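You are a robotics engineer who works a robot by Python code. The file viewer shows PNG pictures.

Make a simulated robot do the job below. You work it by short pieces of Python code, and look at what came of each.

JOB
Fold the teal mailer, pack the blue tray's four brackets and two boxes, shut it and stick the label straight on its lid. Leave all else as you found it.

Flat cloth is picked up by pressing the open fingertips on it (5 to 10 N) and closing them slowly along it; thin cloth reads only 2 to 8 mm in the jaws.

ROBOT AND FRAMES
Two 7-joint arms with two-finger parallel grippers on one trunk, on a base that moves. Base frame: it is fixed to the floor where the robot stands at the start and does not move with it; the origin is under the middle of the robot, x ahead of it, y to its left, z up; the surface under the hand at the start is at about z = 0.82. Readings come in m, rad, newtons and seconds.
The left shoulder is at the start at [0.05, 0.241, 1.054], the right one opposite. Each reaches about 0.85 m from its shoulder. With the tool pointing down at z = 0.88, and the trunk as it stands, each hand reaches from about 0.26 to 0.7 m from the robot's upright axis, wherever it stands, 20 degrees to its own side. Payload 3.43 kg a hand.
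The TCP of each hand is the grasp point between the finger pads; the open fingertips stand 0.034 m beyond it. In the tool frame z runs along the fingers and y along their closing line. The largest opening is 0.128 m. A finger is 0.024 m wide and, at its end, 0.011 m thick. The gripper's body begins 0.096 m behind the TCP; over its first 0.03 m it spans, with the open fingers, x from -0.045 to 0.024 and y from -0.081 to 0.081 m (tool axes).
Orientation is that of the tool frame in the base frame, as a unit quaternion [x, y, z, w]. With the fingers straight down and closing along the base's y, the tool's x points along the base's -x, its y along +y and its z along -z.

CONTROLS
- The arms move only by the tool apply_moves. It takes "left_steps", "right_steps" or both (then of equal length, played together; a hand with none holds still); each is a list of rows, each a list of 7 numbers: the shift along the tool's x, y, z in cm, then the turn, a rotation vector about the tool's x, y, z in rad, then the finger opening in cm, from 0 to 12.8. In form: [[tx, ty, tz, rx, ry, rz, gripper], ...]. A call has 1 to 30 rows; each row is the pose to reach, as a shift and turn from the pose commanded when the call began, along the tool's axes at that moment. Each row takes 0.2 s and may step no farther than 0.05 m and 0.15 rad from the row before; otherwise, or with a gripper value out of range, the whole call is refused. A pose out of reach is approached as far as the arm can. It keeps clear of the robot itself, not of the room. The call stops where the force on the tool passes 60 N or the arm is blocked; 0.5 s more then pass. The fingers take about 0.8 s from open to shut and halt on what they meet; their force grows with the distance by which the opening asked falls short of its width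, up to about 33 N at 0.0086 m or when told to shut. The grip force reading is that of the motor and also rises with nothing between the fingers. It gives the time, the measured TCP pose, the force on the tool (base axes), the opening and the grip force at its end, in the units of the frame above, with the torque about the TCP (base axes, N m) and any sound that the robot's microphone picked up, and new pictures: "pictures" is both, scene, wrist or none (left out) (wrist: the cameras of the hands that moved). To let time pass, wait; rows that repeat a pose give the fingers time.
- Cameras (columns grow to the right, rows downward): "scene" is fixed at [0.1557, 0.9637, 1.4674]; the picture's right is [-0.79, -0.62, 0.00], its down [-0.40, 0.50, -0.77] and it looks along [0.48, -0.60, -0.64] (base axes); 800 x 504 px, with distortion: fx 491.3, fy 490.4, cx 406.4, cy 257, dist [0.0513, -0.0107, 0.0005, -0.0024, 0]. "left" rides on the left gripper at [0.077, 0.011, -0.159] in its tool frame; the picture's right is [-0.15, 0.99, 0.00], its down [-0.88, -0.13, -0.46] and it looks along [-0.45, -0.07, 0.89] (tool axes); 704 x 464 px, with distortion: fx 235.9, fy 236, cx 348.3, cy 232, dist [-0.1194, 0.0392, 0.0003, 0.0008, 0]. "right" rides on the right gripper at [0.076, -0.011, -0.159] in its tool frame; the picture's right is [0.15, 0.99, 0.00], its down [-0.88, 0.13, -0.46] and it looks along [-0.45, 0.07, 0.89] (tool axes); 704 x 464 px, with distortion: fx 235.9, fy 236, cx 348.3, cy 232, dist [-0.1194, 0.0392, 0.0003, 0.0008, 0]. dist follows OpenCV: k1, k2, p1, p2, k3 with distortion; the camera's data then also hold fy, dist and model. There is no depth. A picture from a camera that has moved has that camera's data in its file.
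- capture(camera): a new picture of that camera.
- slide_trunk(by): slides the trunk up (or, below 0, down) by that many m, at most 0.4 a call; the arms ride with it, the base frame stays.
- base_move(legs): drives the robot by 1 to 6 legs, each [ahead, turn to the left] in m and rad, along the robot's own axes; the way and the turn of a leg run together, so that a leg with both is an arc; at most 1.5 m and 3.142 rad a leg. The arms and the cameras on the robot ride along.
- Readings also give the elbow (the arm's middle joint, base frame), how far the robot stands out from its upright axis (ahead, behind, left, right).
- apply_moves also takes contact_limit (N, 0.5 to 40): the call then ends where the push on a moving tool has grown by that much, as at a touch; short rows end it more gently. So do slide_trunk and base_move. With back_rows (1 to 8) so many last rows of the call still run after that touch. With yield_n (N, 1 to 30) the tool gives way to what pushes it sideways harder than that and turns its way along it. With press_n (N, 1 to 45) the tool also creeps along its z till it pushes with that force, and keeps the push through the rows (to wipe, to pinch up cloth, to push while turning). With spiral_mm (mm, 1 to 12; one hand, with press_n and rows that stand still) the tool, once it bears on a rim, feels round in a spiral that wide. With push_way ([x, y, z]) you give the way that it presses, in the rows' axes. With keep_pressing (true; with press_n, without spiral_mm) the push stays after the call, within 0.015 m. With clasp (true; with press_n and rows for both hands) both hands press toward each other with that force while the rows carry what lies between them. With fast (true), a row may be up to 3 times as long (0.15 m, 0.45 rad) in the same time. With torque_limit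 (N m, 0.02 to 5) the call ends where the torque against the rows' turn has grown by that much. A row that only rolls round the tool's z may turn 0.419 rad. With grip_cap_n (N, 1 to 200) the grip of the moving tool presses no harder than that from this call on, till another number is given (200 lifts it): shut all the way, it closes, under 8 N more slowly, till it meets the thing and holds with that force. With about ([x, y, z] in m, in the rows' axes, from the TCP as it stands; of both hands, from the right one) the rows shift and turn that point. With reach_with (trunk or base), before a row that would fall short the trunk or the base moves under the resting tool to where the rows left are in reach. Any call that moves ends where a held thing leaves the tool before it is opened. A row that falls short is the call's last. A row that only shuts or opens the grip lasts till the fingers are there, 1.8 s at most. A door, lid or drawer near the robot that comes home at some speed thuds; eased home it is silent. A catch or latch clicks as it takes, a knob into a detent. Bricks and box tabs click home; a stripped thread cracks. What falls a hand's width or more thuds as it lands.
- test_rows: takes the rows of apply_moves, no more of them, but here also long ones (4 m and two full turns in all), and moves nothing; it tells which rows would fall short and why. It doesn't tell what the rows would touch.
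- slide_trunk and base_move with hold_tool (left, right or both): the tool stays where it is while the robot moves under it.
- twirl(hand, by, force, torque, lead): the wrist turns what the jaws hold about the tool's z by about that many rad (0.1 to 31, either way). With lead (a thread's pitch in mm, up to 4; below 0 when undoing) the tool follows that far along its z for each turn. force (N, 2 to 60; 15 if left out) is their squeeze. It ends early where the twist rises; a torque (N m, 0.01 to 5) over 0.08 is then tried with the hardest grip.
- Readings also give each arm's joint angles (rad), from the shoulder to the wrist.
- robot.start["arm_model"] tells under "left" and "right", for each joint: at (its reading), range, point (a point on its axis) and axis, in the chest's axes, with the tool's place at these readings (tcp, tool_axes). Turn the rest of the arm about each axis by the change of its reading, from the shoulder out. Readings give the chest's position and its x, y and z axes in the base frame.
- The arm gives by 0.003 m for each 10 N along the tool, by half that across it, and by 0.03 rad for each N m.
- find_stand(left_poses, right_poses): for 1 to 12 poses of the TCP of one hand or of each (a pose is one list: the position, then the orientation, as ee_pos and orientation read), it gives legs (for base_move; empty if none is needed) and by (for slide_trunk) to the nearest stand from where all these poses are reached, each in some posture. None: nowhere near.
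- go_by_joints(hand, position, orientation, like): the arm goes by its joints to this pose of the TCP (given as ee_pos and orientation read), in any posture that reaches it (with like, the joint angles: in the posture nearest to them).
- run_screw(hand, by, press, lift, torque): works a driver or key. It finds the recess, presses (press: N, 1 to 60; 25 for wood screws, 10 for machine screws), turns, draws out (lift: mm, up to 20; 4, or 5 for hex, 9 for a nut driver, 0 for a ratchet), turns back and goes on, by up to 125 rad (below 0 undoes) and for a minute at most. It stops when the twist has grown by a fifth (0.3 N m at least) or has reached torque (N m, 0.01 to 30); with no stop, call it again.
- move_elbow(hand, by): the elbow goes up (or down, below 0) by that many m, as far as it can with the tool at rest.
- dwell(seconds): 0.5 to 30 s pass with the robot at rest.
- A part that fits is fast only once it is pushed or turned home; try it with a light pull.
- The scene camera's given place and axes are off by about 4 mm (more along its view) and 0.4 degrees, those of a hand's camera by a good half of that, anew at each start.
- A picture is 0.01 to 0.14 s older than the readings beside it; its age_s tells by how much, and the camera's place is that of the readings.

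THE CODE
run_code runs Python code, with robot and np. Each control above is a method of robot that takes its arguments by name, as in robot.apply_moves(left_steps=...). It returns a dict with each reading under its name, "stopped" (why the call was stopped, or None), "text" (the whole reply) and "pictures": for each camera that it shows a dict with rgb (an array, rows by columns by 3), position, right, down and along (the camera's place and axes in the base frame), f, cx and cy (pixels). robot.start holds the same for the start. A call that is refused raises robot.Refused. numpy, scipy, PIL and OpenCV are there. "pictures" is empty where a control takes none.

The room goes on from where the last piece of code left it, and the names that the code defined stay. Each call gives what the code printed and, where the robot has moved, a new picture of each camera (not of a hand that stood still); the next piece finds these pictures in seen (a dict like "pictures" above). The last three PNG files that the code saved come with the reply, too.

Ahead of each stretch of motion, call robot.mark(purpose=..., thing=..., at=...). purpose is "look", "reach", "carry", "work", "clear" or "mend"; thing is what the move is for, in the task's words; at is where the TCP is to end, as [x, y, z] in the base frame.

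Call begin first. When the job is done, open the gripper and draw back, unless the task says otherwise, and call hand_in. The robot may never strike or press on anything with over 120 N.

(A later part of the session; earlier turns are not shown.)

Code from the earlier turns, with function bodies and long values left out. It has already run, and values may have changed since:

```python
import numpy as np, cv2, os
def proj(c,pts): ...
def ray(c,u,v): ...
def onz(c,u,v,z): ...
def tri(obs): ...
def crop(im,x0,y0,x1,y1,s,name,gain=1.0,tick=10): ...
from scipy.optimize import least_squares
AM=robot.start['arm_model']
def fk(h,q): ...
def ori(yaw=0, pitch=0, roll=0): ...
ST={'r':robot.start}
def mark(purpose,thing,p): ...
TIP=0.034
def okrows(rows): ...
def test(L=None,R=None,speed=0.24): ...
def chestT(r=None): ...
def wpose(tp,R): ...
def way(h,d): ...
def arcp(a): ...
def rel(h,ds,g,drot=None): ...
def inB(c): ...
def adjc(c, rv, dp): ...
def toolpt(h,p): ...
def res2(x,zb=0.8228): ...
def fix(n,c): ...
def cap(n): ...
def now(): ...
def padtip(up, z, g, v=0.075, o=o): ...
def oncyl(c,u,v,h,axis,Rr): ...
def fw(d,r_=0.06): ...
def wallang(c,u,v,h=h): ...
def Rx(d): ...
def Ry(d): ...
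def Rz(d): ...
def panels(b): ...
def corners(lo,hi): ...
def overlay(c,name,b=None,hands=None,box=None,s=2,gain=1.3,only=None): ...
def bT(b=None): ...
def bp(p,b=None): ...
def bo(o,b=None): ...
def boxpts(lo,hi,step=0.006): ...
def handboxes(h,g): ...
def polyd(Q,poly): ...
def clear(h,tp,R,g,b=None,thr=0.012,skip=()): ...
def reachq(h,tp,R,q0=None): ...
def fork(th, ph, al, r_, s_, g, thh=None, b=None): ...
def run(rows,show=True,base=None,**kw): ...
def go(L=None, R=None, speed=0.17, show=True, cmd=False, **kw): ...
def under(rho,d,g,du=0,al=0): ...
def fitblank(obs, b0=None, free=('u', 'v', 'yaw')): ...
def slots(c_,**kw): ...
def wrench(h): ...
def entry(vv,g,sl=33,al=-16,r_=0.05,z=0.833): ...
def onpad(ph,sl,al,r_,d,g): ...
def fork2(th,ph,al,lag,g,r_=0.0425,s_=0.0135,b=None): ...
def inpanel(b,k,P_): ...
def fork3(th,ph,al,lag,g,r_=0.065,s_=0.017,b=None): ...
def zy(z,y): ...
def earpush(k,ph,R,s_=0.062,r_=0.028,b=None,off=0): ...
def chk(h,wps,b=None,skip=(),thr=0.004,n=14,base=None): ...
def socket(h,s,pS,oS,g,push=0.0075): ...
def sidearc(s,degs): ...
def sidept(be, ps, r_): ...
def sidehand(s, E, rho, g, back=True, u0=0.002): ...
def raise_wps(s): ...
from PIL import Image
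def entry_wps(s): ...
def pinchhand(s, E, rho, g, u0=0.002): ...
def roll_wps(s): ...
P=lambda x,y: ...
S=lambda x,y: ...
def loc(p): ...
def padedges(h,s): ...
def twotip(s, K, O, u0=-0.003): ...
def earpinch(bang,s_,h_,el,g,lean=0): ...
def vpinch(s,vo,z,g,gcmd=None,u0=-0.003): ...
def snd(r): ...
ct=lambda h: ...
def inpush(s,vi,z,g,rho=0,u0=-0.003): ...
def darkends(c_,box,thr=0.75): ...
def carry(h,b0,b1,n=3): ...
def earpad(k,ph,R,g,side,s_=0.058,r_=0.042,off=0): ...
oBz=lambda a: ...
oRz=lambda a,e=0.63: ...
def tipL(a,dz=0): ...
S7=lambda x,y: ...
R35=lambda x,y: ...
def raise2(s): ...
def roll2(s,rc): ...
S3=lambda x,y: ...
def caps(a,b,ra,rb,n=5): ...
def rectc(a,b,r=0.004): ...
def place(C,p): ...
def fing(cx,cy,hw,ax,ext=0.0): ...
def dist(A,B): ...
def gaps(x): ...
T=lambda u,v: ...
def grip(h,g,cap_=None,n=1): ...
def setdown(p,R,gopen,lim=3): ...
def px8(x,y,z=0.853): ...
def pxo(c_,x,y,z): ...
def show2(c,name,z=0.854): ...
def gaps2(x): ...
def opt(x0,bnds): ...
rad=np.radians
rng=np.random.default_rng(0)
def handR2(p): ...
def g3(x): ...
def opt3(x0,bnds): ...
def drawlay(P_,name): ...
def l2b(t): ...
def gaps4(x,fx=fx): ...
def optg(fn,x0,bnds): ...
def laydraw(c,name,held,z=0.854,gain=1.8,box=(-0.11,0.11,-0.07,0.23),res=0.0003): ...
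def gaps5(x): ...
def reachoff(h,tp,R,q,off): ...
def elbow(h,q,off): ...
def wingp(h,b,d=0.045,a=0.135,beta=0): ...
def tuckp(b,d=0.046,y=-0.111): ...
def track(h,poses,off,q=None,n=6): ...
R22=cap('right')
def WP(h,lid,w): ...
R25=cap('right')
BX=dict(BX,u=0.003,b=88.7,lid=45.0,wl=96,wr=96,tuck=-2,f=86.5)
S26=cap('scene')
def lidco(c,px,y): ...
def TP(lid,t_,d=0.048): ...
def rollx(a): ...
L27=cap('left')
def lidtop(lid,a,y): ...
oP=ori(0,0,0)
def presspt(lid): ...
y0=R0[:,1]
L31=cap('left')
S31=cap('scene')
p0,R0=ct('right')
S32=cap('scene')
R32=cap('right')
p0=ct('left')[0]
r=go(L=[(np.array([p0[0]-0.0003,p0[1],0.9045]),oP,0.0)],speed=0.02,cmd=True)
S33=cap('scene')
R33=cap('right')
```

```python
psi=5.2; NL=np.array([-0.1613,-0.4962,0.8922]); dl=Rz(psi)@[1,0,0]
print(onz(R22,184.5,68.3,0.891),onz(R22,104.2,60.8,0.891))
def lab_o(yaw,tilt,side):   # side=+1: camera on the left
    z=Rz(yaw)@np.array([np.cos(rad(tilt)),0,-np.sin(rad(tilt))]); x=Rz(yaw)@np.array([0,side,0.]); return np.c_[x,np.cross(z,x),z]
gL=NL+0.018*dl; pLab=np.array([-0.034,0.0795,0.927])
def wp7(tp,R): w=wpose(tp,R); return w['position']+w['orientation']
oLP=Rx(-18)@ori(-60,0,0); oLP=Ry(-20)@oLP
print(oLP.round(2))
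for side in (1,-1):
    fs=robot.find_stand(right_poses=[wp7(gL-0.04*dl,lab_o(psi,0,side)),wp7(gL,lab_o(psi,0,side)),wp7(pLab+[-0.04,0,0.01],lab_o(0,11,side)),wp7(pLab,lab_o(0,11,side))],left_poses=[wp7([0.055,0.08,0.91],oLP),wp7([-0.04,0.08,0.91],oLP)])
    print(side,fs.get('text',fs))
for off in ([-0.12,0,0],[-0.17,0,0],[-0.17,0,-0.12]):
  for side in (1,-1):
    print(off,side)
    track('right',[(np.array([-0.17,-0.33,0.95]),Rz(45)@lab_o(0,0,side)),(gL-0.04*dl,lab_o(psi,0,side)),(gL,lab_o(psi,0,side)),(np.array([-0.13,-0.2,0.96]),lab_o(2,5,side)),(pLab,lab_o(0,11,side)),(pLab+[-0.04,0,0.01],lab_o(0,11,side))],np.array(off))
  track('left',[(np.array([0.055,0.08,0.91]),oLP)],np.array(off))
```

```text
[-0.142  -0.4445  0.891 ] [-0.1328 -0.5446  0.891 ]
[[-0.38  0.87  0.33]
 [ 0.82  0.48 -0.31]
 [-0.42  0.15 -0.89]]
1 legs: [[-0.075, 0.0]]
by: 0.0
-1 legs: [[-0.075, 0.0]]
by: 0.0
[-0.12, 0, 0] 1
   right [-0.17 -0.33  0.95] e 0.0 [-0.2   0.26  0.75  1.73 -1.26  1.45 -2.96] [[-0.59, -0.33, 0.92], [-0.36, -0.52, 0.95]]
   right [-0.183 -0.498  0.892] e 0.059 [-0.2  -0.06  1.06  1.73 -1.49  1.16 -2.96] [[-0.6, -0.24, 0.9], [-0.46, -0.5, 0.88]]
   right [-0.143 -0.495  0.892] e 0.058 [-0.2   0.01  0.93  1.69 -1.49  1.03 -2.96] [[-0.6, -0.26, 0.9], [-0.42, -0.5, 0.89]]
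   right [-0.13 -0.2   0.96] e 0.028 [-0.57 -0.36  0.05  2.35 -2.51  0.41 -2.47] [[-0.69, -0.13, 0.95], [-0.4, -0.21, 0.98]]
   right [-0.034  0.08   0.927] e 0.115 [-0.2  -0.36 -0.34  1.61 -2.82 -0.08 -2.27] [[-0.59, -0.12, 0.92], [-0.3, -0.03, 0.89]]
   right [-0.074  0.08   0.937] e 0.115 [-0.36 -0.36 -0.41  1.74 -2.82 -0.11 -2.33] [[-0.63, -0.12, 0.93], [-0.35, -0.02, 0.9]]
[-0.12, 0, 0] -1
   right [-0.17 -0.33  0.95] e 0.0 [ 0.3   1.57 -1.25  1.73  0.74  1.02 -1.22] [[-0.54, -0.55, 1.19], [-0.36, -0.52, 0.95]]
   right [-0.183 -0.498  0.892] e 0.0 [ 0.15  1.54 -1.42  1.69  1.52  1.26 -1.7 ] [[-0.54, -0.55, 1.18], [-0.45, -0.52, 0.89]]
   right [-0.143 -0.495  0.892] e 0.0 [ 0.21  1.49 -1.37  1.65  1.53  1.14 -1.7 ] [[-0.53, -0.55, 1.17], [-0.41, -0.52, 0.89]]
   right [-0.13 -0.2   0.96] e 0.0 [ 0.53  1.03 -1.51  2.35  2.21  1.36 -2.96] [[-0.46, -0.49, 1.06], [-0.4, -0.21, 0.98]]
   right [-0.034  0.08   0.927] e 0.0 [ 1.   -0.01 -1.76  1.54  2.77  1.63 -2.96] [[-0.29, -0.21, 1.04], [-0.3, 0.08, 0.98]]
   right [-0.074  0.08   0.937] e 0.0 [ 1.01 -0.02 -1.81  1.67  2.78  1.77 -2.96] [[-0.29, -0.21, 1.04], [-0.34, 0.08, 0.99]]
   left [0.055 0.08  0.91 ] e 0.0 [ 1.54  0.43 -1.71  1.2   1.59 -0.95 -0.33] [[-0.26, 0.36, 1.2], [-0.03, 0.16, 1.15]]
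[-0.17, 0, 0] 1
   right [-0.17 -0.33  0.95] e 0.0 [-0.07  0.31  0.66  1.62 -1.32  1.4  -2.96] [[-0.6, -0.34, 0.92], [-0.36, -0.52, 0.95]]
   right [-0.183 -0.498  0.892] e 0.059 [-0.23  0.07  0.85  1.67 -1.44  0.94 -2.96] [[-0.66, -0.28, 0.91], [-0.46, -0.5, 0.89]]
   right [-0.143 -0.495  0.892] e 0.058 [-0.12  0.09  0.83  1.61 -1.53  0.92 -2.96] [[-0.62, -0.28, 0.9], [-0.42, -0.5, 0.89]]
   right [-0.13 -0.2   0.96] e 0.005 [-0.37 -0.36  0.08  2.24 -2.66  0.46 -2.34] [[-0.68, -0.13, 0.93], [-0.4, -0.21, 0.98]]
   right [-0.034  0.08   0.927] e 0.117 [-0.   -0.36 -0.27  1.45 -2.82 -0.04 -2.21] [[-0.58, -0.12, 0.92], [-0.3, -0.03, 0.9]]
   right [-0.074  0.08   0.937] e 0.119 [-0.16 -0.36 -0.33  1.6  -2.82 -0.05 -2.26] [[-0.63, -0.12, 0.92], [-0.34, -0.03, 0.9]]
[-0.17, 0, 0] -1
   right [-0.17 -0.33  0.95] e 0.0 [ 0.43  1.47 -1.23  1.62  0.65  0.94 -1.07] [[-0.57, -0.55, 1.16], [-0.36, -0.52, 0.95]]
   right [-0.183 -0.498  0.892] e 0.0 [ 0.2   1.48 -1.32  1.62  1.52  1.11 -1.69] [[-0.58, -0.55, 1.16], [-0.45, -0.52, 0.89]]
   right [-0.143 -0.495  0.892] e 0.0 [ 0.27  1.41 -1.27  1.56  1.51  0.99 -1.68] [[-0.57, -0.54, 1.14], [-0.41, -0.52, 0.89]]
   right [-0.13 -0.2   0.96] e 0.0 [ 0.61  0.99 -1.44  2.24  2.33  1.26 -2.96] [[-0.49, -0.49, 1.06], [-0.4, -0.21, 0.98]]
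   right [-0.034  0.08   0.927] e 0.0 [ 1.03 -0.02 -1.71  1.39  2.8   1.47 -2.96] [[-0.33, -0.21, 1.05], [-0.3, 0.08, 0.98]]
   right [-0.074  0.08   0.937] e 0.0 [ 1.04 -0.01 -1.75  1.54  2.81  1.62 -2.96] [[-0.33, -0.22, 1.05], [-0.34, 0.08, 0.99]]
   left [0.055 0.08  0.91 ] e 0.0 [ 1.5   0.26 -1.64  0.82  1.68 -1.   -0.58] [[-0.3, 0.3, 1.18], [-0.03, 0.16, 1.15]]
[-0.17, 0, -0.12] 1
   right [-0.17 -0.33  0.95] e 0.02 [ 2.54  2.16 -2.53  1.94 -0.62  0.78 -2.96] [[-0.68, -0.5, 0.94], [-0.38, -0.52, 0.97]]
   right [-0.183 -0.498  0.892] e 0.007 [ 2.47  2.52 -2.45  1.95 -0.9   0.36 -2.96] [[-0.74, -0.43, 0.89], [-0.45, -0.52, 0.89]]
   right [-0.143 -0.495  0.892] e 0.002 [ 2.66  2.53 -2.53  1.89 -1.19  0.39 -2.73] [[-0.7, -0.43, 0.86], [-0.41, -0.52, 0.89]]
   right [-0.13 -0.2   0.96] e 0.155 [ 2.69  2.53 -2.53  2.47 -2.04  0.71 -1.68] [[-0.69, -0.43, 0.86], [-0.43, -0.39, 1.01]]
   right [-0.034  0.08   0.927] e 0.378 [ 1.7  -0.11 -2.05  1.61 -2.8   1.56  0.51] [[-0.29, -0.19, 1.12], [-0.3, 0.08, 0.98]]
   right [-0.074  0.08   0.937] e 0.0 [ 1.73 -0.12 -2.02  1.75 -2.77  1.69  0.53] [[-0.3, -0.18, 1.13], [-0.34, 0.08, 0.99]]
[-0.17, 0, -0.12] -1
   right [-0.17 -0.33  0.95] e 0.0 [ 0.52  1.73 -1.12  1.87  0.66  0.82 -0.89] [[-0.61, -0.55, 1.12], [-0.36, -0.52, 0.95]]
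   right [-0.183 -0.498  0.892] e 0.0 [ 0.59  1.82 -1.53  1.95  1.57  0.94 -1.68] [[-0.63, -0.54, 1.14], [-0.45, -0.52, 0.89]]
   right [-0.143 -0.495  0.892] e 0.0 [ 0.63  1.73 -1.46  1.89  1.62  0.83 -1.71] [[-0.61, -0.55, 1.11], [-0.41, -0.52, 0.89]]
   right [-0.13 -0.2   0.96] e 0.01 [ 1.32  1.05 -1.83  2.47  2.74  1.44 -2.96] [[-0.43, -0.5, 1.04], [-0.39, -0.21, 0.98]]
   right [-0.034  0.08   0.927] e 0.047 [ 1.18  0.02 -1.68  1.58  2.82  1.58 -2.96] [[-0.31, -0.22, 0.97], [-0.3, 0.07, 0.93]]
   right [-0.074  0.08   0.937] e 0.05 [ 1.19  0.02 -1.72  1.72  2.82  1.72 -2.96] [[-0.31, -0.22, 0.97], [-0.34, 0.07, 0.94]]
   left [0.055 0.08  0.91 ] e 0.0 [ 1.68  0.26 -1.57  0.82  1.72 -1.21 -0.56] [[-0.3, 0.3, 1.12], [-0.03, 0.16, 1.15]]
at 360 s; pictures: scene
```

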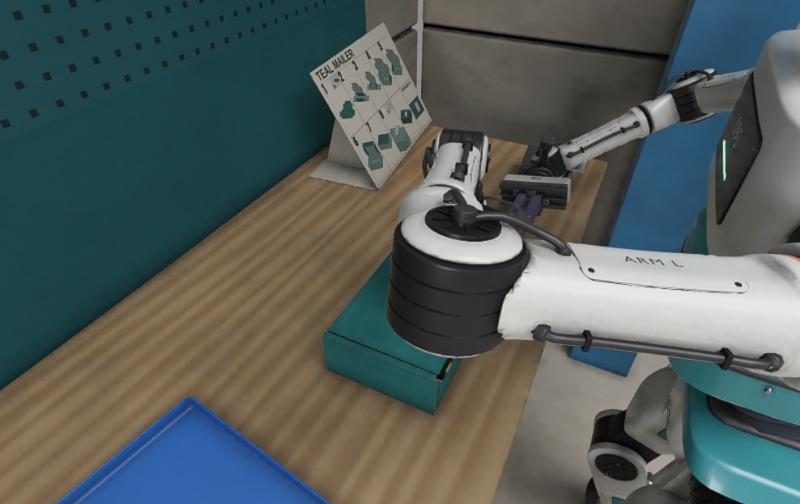

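```python
def scan(h,tp,R,off,sg=1,N=120):
    lo,hi=np.array(AM[h]['range']).T; S=[]
    for k in range(N):
        q0=rng.uniform(lo,hi); q0[5]=sg*abs(q0[5]); q0[1]=rng.uniform(-0.3,1.8); q0[2]=rng.uniform(-2.3,0); q0[0]=rng.uniform(0,2)
        q,e=reachoff(h,tp,R,q0,np.array(off))
        if e<5e-4 and np.sign(q[5])==sg and q[2]<0.3: S.append(np.r_[elbow(h,q,np.array(off))[0],q,min((q-lo).min(),(hi-q).min())])
    S=np.array(S)
    if not len(S): print('none'); return
    S=S[np.argsort(S[:,2])]
    for s in S[np.unique(np.linspace(0,len(S)-1,6).astype(int))]: print('   elbow',np.round(s[:3],2),'q',np.round(s[3:10],2),'margin',round(s[10],2))
for off in ([-0.13,0,0],):
    for nm,tp,R in (('pick',gL,lab_o(psi,0,-1)),('mid',np.array([-0.12,-0.2,0.95]),lab_o(2,6,-1)),('place',pLab,lab_o(0,11,-1))):
        print(off,nm); scan('right',tp,R,off,1,60)
```

```text
[-0.13, 0, 0] pick
   elbow [-0.68 -0.46  1.02] q [-0.65  0.75  0.29  1.63  0.23  0.48 -1.  ] margin 0.5
   elbow [-0.55 -0.55  1.16] q [-0.17  1.46 -0.91  1.63  1.48  1.07 -1.7 ] margin 0.88
   elbow [-0.54 -0.55  1.16] q [ 0.4   1.48 -1.53  1.63  1.54  1.13 -1.7 ] margin 0.88
   elbow [-0.52 -0.55  1.17] q [ 0.96  1.46 -2.15  1.63  1.6   1.19 -1.7 ] margin 0.42
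   elbow [-0.51 -0.54  1.18] q [ 1.28  1.42 -2.52  1.63  1.65  1.25 -1.7 ] margin 0.04
   elbow [-0.51 -0.54  1.18] q [ 1.28  1.42 -2.53  1.63  1.65  1.25 -1.7 ] margin 0.04
[-0.13, 0, 0] mid
   elbow [-0.68 -0.26  0.92] q [-0.47  0.08 -0.15  2.29  2.76  0.38  1.95] margin 0.11
   elbow [-0.68 -0.16  0.94] q [-0.49 -0.27  0.02  2.29 -2.74  0.39  0.95] margin 0.12
   elbow [-0.58 -0.44  0.97] q [-0.17  0.74 -0.65  2.29  2.22  0.88  2.95] margin 0.05
   elbow [-0.46 -0.49  1.05] q [ 0.54  1.01 -1.46  2.29  2.27  1.31 -2.96] margin 0.04
   elbow [-0.46 -0.49  1.05] q [ 0.55  1.01 -1.48  2.29  2.27  1.31 -2.96] margin 0.04
   elbow [-0.35 -0.46  1.14] q [ 1.33  0.83 -2.35  2.29  2.45  1.67 -2.6 ] margin 0.21
[-0.13, 0, 0] place
   elbow [-0.49 -0.15  0.92] q [ 0.19 -0.25 -0.85  1.52  1.98  0.98  2.67] margin 0.15
   elbow [-0.52 -0.12  0.93] q [ 0.08 -0.36 -0.72  1.51  1.87  0.83  2.61] margin 0.04
   elbow [-0.3  -0.21  1.04] q [ 1.01 -0.01 -1.75  1.51  2.78  1.6  -2.96] margin 0.04
   elbow [-0.3  -0.21  1.04] q [ 1.02 -0.01 -1.76  1.51  2.79  1.6  -2.95] margin 0.05
   elbow [-0.27 -0.14  1.19] q [ 1.54 -0.29 -2.34  1.51 -2.82  1.61 -2.35] margin 0.04
   elbow [-0.27 -0.12  1.2 ] q [ 1.6  -0.35 -2.42  1.52 -2.73  1.58 -2.27] margin 0.05
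at 360 s; pictures: none, as the robot has not moved
```

```python
oW=ori(0,16,0); p0=ct('left')[0]
WL=[(p0+[0.002,0,0.03],oP,0.0),([0.05,0.088,0.975],ori(0,8,0),0.0),([0.172,0.08,0.99],oW,0.0)]
test(L=WL)
mark('clear','lid of the mailer',np.array([0.172,0.08,0.99])-TIP*oW[:,2])
r=go(L=WL,speed=0.2,cmd=True)
S34=cap('scene'); R34=cap('right'); L34=cap('left')
crop(R34['rgb'],250,120,560,300,4,'c.png',1.6); crop(S34['rgb'],300,210,520,430,4,'a.png',1.6)
```

```text
every row is in reach
t 362.3 stopped: None
 l tcp[0.1625 0.0797 1.0229] tip[0.1715 0.0797 0.9901] z[ 0.265 -0.001 -0.964] y[-0.005  1.    -0.002] F[-0.5  0.1 -0.2] gap 0.0004 gf 0.1 q[ 1.72  0.19 -1.73  1.    1.57 -1.35  0.83]
 r tcp[-0.0943 -0.1369  0.9389] tip[-0.0942 -0.1029  0.9388] z[ 0.002  1.    -0.004] y[ 0.983 -0.003 -0.185] F[ 0.1 -0.1  0.4] gap 0.0109 gf 0.1 q[ 0.63  1.07 -1.22  1.61 -0.19  1.06 -1.92]
 >> left joints allow a turn about the tool's z of: [3.84, -2.094]
at 362 s; pictures: scene, left, c.png, a.png
```

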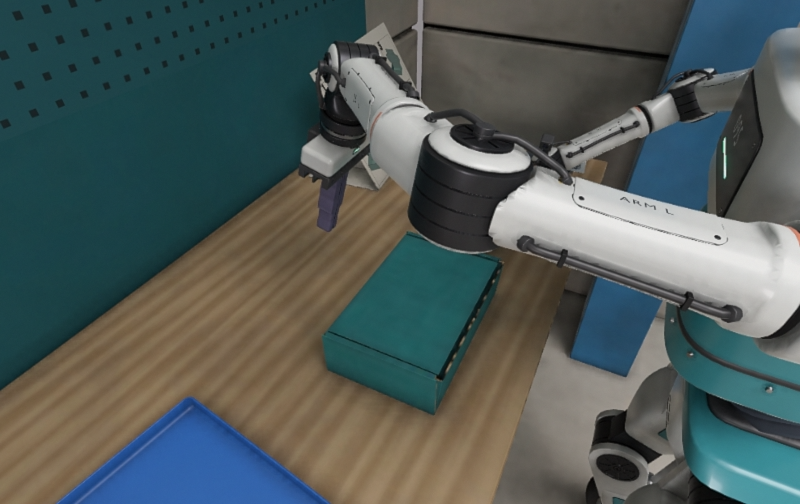

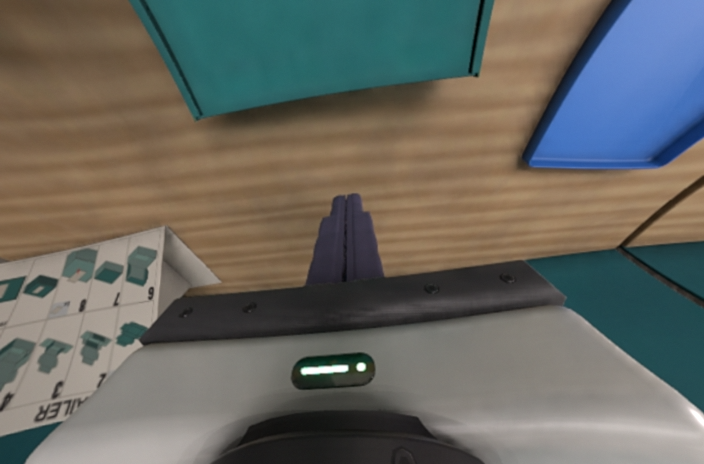

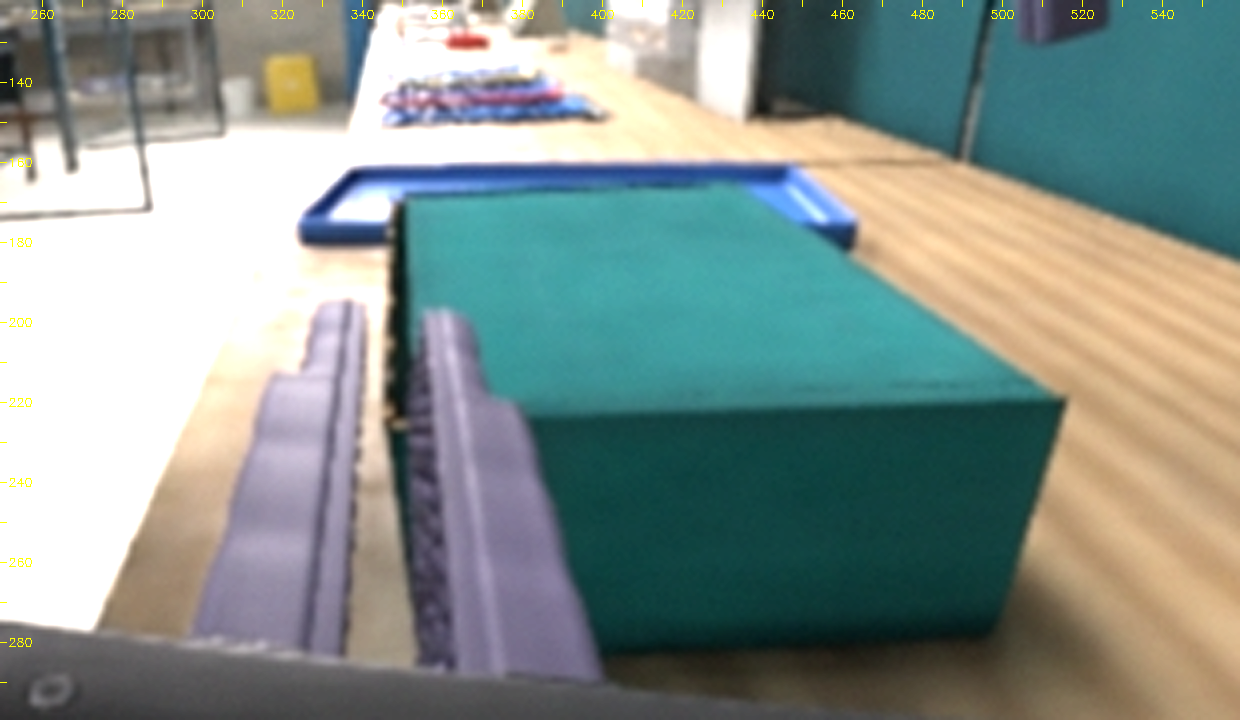

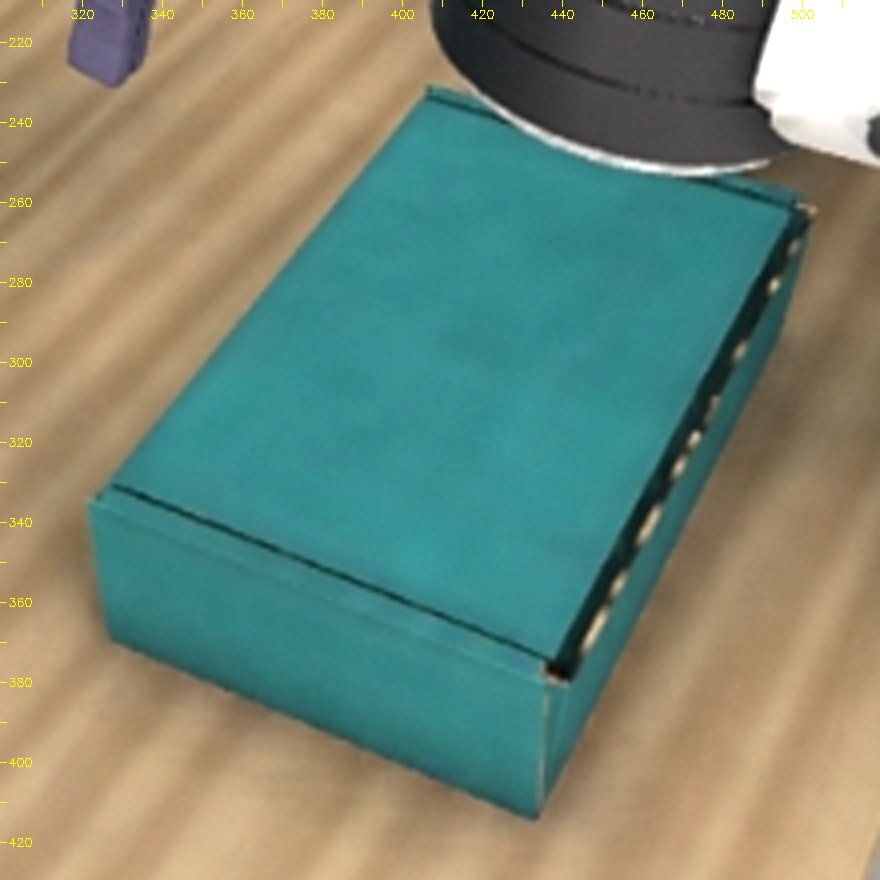

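```python
S0=fix('scene',robot.start['pictures']['scene'])
crop(S0['rgb'],290,5,450,200,6,'a.png',1.3)
crop(S26['rgb'],290,5,450,200,6,'b.png',1.3)
```

```text
at 362 s; pictures: a.png, b.png
```

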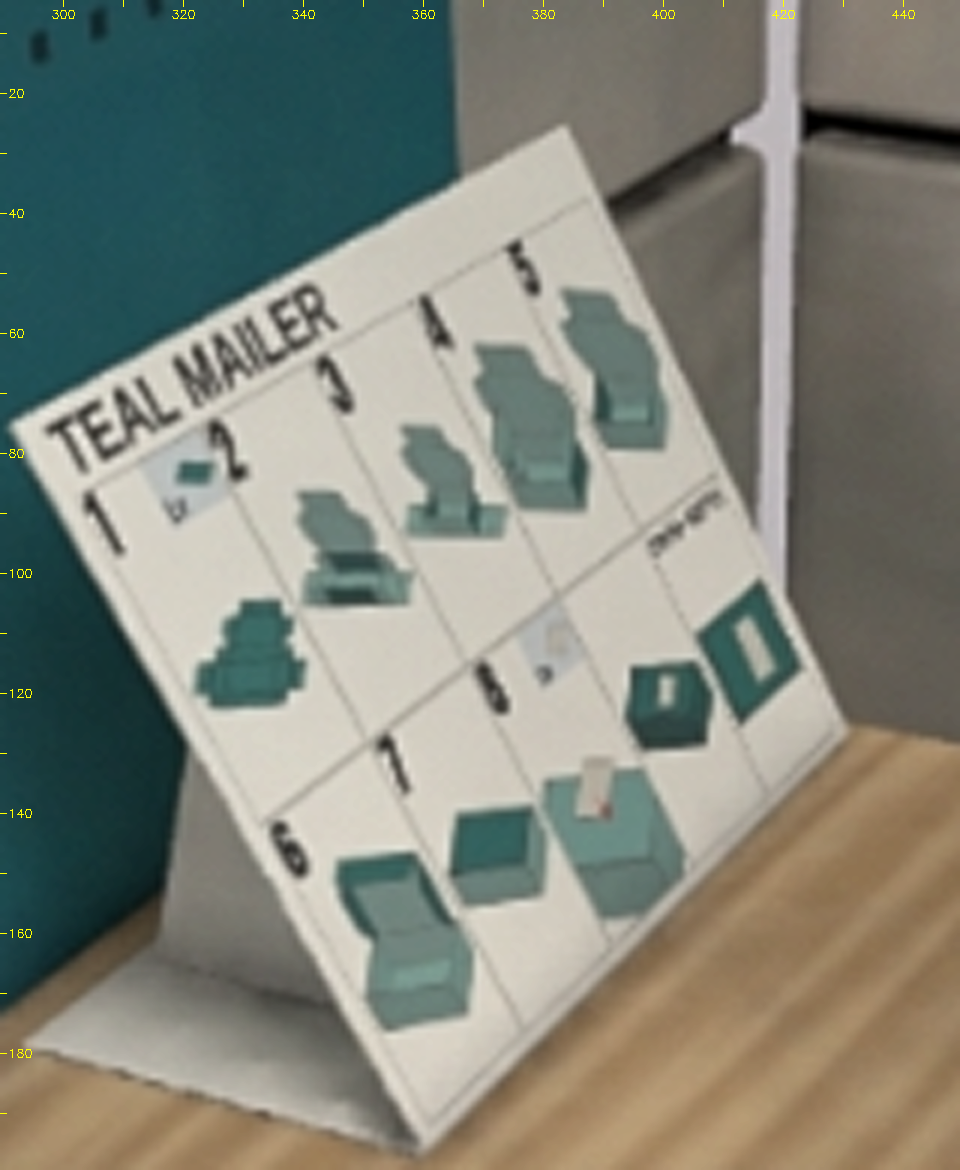

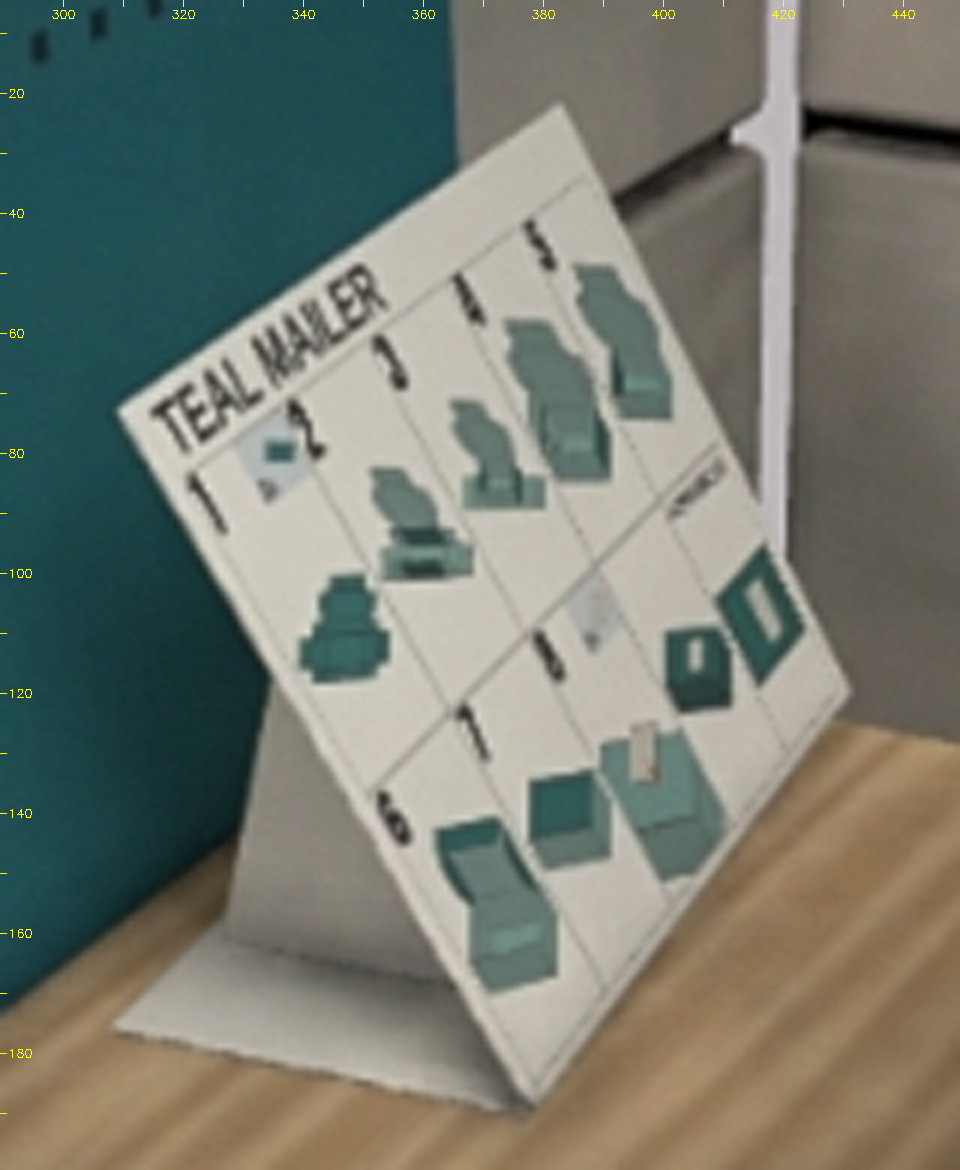

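```python
A0=np.array([onz(S0,*p,0.821) for p in ((360,196.5),(293,178.5),(431,126.3))]); A1=np.array([onz(S26,*p,0.821) for p in ((378,189.3),(308.3,175.5),(431.3,119.3))])
print(A0.round(3),A1.round(3),np.linalg.norm(A1-A0,axis=1))
# top corners: lie over the same v as the bottom ones at the start
def onv(c,px,v):
    d=ray(c,*px); return c['position']+d*(v-c['position'][1])/d[1]
T0=np.array([onv(S0,(291,75.3),A0[0,1]),onv(S0,(383.7,25),A0[2,1])]); print(T0.round(3))
P0=np.vstack([A0,T0]); px1=np.array([(378,189.3),(308.3,175.5),(431.3,119.3),(309,72.8),(382.7,21.3)])
c0=np.array([(A0[0,0]+A0[1,0])/2,(A0[0,1]+A0[2,1])/2,0])
s=least_squares(lambda x:(proj(S26,(P0-c0)@Rz(x[2]).T+c0+[x[0],x[1],0])-px1).ravel(),[0,0,0],x_scale=[.001,.001,.2]); print(s.x,s.fun.round(1),c0)
print([round(float(np.linalg.norm((Rz(s.x[2])@(p-c0)+c0+[*s.x[:2],0]-p))),3) for p in list(P0)+[(A0[0]+A0[2])/2]])
```

```text
[[ 0.301 -0.242  0.821]
 [ 0.491 -0.239  0.821]
 [ 0.303 -0.667  0.821]] [[ 0.278 -0.29   0.821]
 [ 0.466 -0.268  0.821]
 [ 0.321 -0.712  0.821]] [0.0527 0.0388 0.0485]
[[ 0.452 -0.242  1.082]
 [ 0.454 -0.667  1.081]]
[-0.0027 -0.0365  5.762 ] [ 0.1  0.1 -0.4  0.1 -0.1 -0.   0.2 -0.3  0.1  0.1] [ 0.3962 -0.4549  0.    ]
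[0.053, 0.038, 0.049, 0.04, 0.035, 0.046]
at 362 s; pictures: none, as the robot has not moved
```

```python
cc,res_=tri([(S26,378,189.3),(R25,467,100.5),(L27,189,247.5),(L34,165.5,226.5)]); print(cc.round(4),res_)
cr,res_=tri([(S26,431.3,119.3),(R25,665,92.5),(L27,106,253)]); print(cr.round(4),res_)
e1=(cr-cc); e1[2]=0; e1/=np.linalg.norm(e1); eb=np.array([-e1[1],e1[0],0]); print(e1,eb)
C0=np.array([cc[0],cc[1],0.821]); nrm=-0.865*eb+[0,0,0.501]
Pc=C0+0.05*e1+0.036*(0.579*eb+[0,0,1]); print(Pc)
zc=Rz(-8)@np.array([np.cos(rad(27)),0,-np.sin(rad(27))]); xc=Rz(-8)@np.array([np.sin(rad(27)),0,np.cos(rad(27))]); oC=np.c_[xc,np.cross(zc,xc),zc]
qn=np.array(ST['r']['right_joint angles']); qs=qn.copy(); qs[5]=-0.3; qs[0]=1.1; qs[1]=0.4; qs[3]=0.9
preC=Pc+0.028*nrm*[1,1,0]/0.865+[0,-0.008,0.004]
qt,e=reachq('right',preC,oC,qs); print(qt.round(2),e)
print(reachq('right',Pc+[0.024,0.03,0],oC,qt))
def fkB(h,q):
    cp_,cR=chestT(); pp,RR,pts,axs=fk(h,q); R=cR@RR; return cp_+cR@pp+TIP*R[:,2],R
for a in np.linspace(0,1,9): p,R=fkB('right',qn+(qt-qn)*a); print(round(a,2),p.round(3),R[:,2].round(2),R[:,0].round(2))
```

```text
[ 0.2752 -0.2834  0.8247] [array([-0.2,  0.2]), array([0.2, 0.8]), array([0.4, 1. ]), array([-0.9, -0.8])]
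[ 0.3142 -0.6982  0.8278] [array([0.4, 0.1]), array([-2. ,  2.7]), array([0.3, 1.4])]
[ 0.0936 -0.9956  0.    ] [0.9956 0.0936 0.    ]
[ 0.3007 -0.3312  0.857 ]
[ 0.9   0.71 -1.2   1.23  0.03 -0.62 -1.82] 3.8116620249964468e-06
(array([ 1.0005,  0.477 , -1.2232,  0.9074,  0.0534, -0.5473, -1.8654]), np.float64(5.822352873292849e-06))
0.0 [-0.095 -0.102  0.939] [ 0.  1. -0.] [0.19 0.   0.98]
0.12 [-0.022 -0.103  0.921] [ 0.21  0.98 -0.08] [0.19 0.04 0.98]
0.25 [ 0.047 -0.115  0.906] [ 0.4   0.91 -0.14] [0.21 0.06 0.98]
0.38 [ 0.111 -0.138  0.894] [ 0.57  0.79 -0.21] [0.24 0.08 0.97]
0.5 [ 0.166 -0.17   0.883] [ 0.72  0.65 -0.26] [0.28 0.07 0.96]
0.62 [ 0.211 -0.209  0.875] [ 0.82  0.47 -0.32] [0.33 0.06 0.94]
0.75 [ 0.244 -0.253  0.869] [ 0.89  0.28 -0.36] [0.37 0.03 0.93]
0.88 [ 0.265 -0.298  0.864] [ 0.91  0.08 -0.41] [ 0.41 -0.01  0.91]
1.0 [ 0.273 -0.342  0.861] [ 0.88 -0.12 -0.45] [ 0.45 -0.06  0.89]
at 362 s; pictures: none, as the robot has not moved
```

```python
WC=[]
for a in np.linspace(0,1,9)[1:]:
    p,R=fkB('right',qn+(qt-qn)*a); WC.append((p-0.012*np.sin(np.pi*a)*R[:,2]+[0,0,0.008*np.sin(np.pi*a)],R,0.0))
WC[-1]=(preC,oC,0.0)
bb=dict(BX,lid=91.3,tuck=88,wl=91,wr=91); BX=bb
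chk('right',WC,BX,thr=0.02,n=24)
endC=Pc+[0.018,0.010,0]
test(R=WC+[(endC,oC,0.0)])
mark('mend','instruction card',endC-TIP*oC[:,2])
r=go(R=WC,speed=0.24,cmd=True)
R35=cap('right'); S35=cap('scene')
im=cv2.resize(R35['rgb'],None,fx=2,fy=2,interpolation=cv2.INTER_CUBIC).copy()
for p in (C0,C0+0.425*e1,Pc,C0+0.26*(0.579*eb+[0,0,1])):
    uv=proj(R35,p)[0]*2+0.5; cv2.circle(im,(int(uv[0]),int(uv[1])),4,(255,0,0),-1)
Image.fromarray(im).save('a.png')
```

```text
every row is in reach
t 365.4 stopped: None
 l tcp[0.1622 0.0795 1.0228] tip[0.1715 0.0795 0.9901] z[ 0.275 -0.    -0.961] y[-0.001  1.    -0.001] F[-1.2 -0.7  0.3] gap 0.0004 gf 0.0 q[ 1.73  0.19 -1.73  1.02  1.56 -1.35  0.84]
 r tcp[ 0.2431 -0.3373  0.8793] tip[ 0.2731 -0.3415  0.8639] z[ 0.883 -0.125 -0.452] y[-0.139 -0.99   0.003] F[ 0.   0.  -0.5] gap 0.0 gf 21.1 q[ 0.96  0.73 -1.3   1.25  0.04 -0.63 -1.75]
 >> right joints allow a turn about the tool's z of: [4.887, -2.269]
at 365 s; pictures: scene, right, a.png
```

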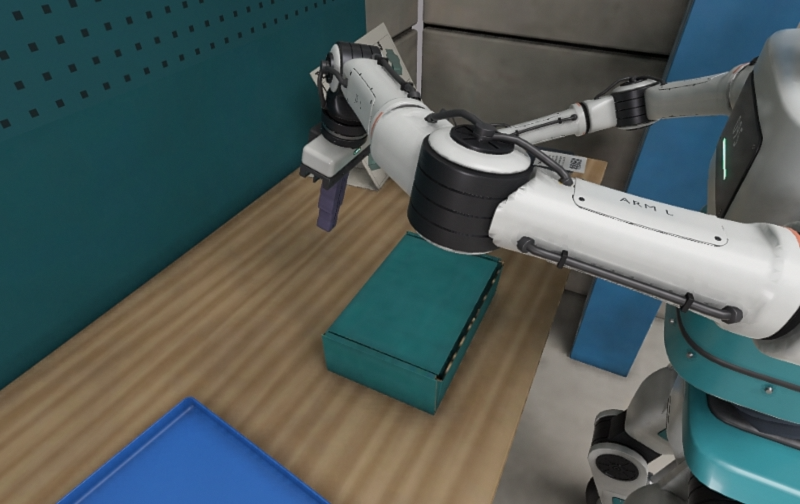

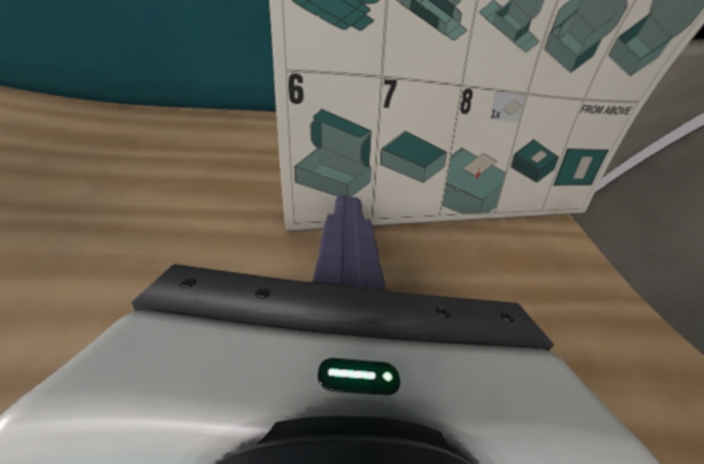

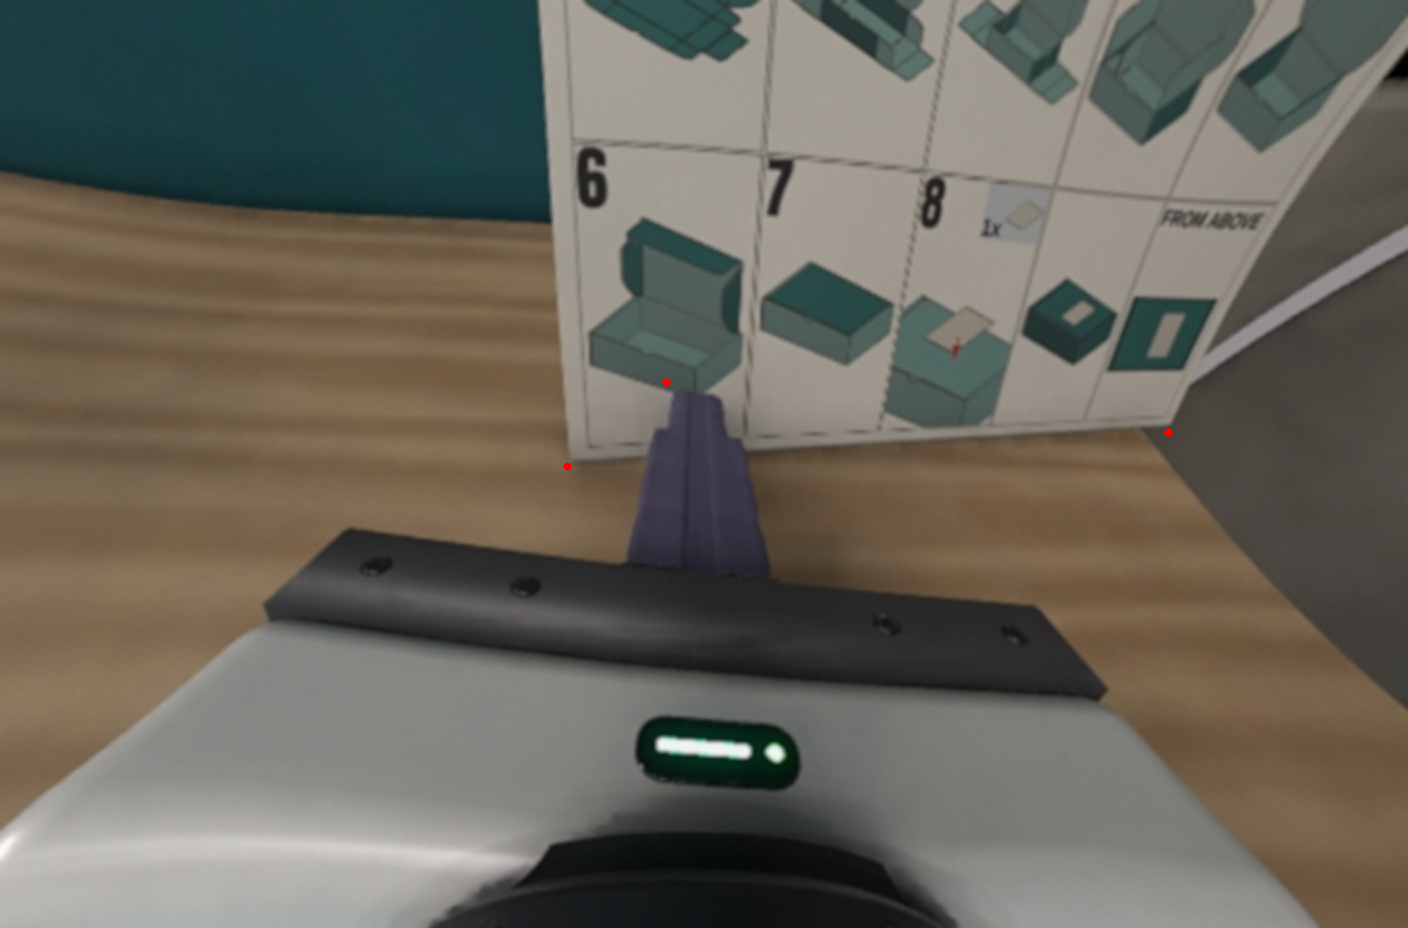

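```python
ss=np.arange(0.15,0.43,0.00025); hh=np.arange(0.16,0.0,-0.00025); Sg,Hg=np.meshgrid(ss,hh)
up=(0.579*eb+[0,0,1])/np.hypot(0.579,1)
uv=proj(R35,C0+[0,0,0.004]+Sg.ravel()[:,None]*e1+Hg.ravel()[:,None]*up).astype(np.float32)
Image.fromarray(np.clip(cv2.remap(R35['rgb'],uv[:,0].reshape(Sg.shape),uv[:,1].reshape(Sg.shape),cv2.INTER_CUBIC)*1.5,0,255).astype(np.uint8)).save('a.png')
r=go(R=[(Pc+[-0.004,-0.003,0],oC,0.0),(Pc+[0.018,0.014,-0.001],oC,0.0)],speed=0.03,cmd=True)
print(wrench('right'))
R36=cap('right'); S36=cap('scene'); L36=cap('left')
for px in((285.5,230.5),(585,212.3)): print(onz(R35,*px,0.824).round(4))
crop(R36['rgb'],250,170,650,280,3.5,'b.png',1.4)
```

```text
t 367.6 stopped: None
 l tcp[0.162  0.0795 1.0229] tip[0.1713 0.0795 0.9902] z[ 0.275 -0.    -0.961] y[-0.001  1.    -0.001] F[-0.3 -0.5 -0.9] gap 0.0004 gf 0.0 q[ 1.73  0.19 -1.73  1.02  1.56 -1.35  0.84]
 r tcp[ 0.2881 -0.3135  0.8738] tip[ 0.3181 -0.3177  0.8584] z[ 0.883 -0.124 -0.452] y[-0.137 -0.991  0.004] F[-1.6 -1.4  1.8] gap 0.0 gf 21.1 q[ 1.03  0.54 -1.32  0.96  0.07 -0.54 -1.79]
 >> right joints allow a turn about the tool's z of: [4.887, -2.269]
(array([-1.6392, -1.3759,  1.8   ]), array([-0.0304, -0.0444,  0.    ]))
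[ 0.2763 -0.2855  0.824 ]
[ 0.3198 -0.7088  0.824 ]
at 368 s; pictures: scene, right, a.png, b.png
```

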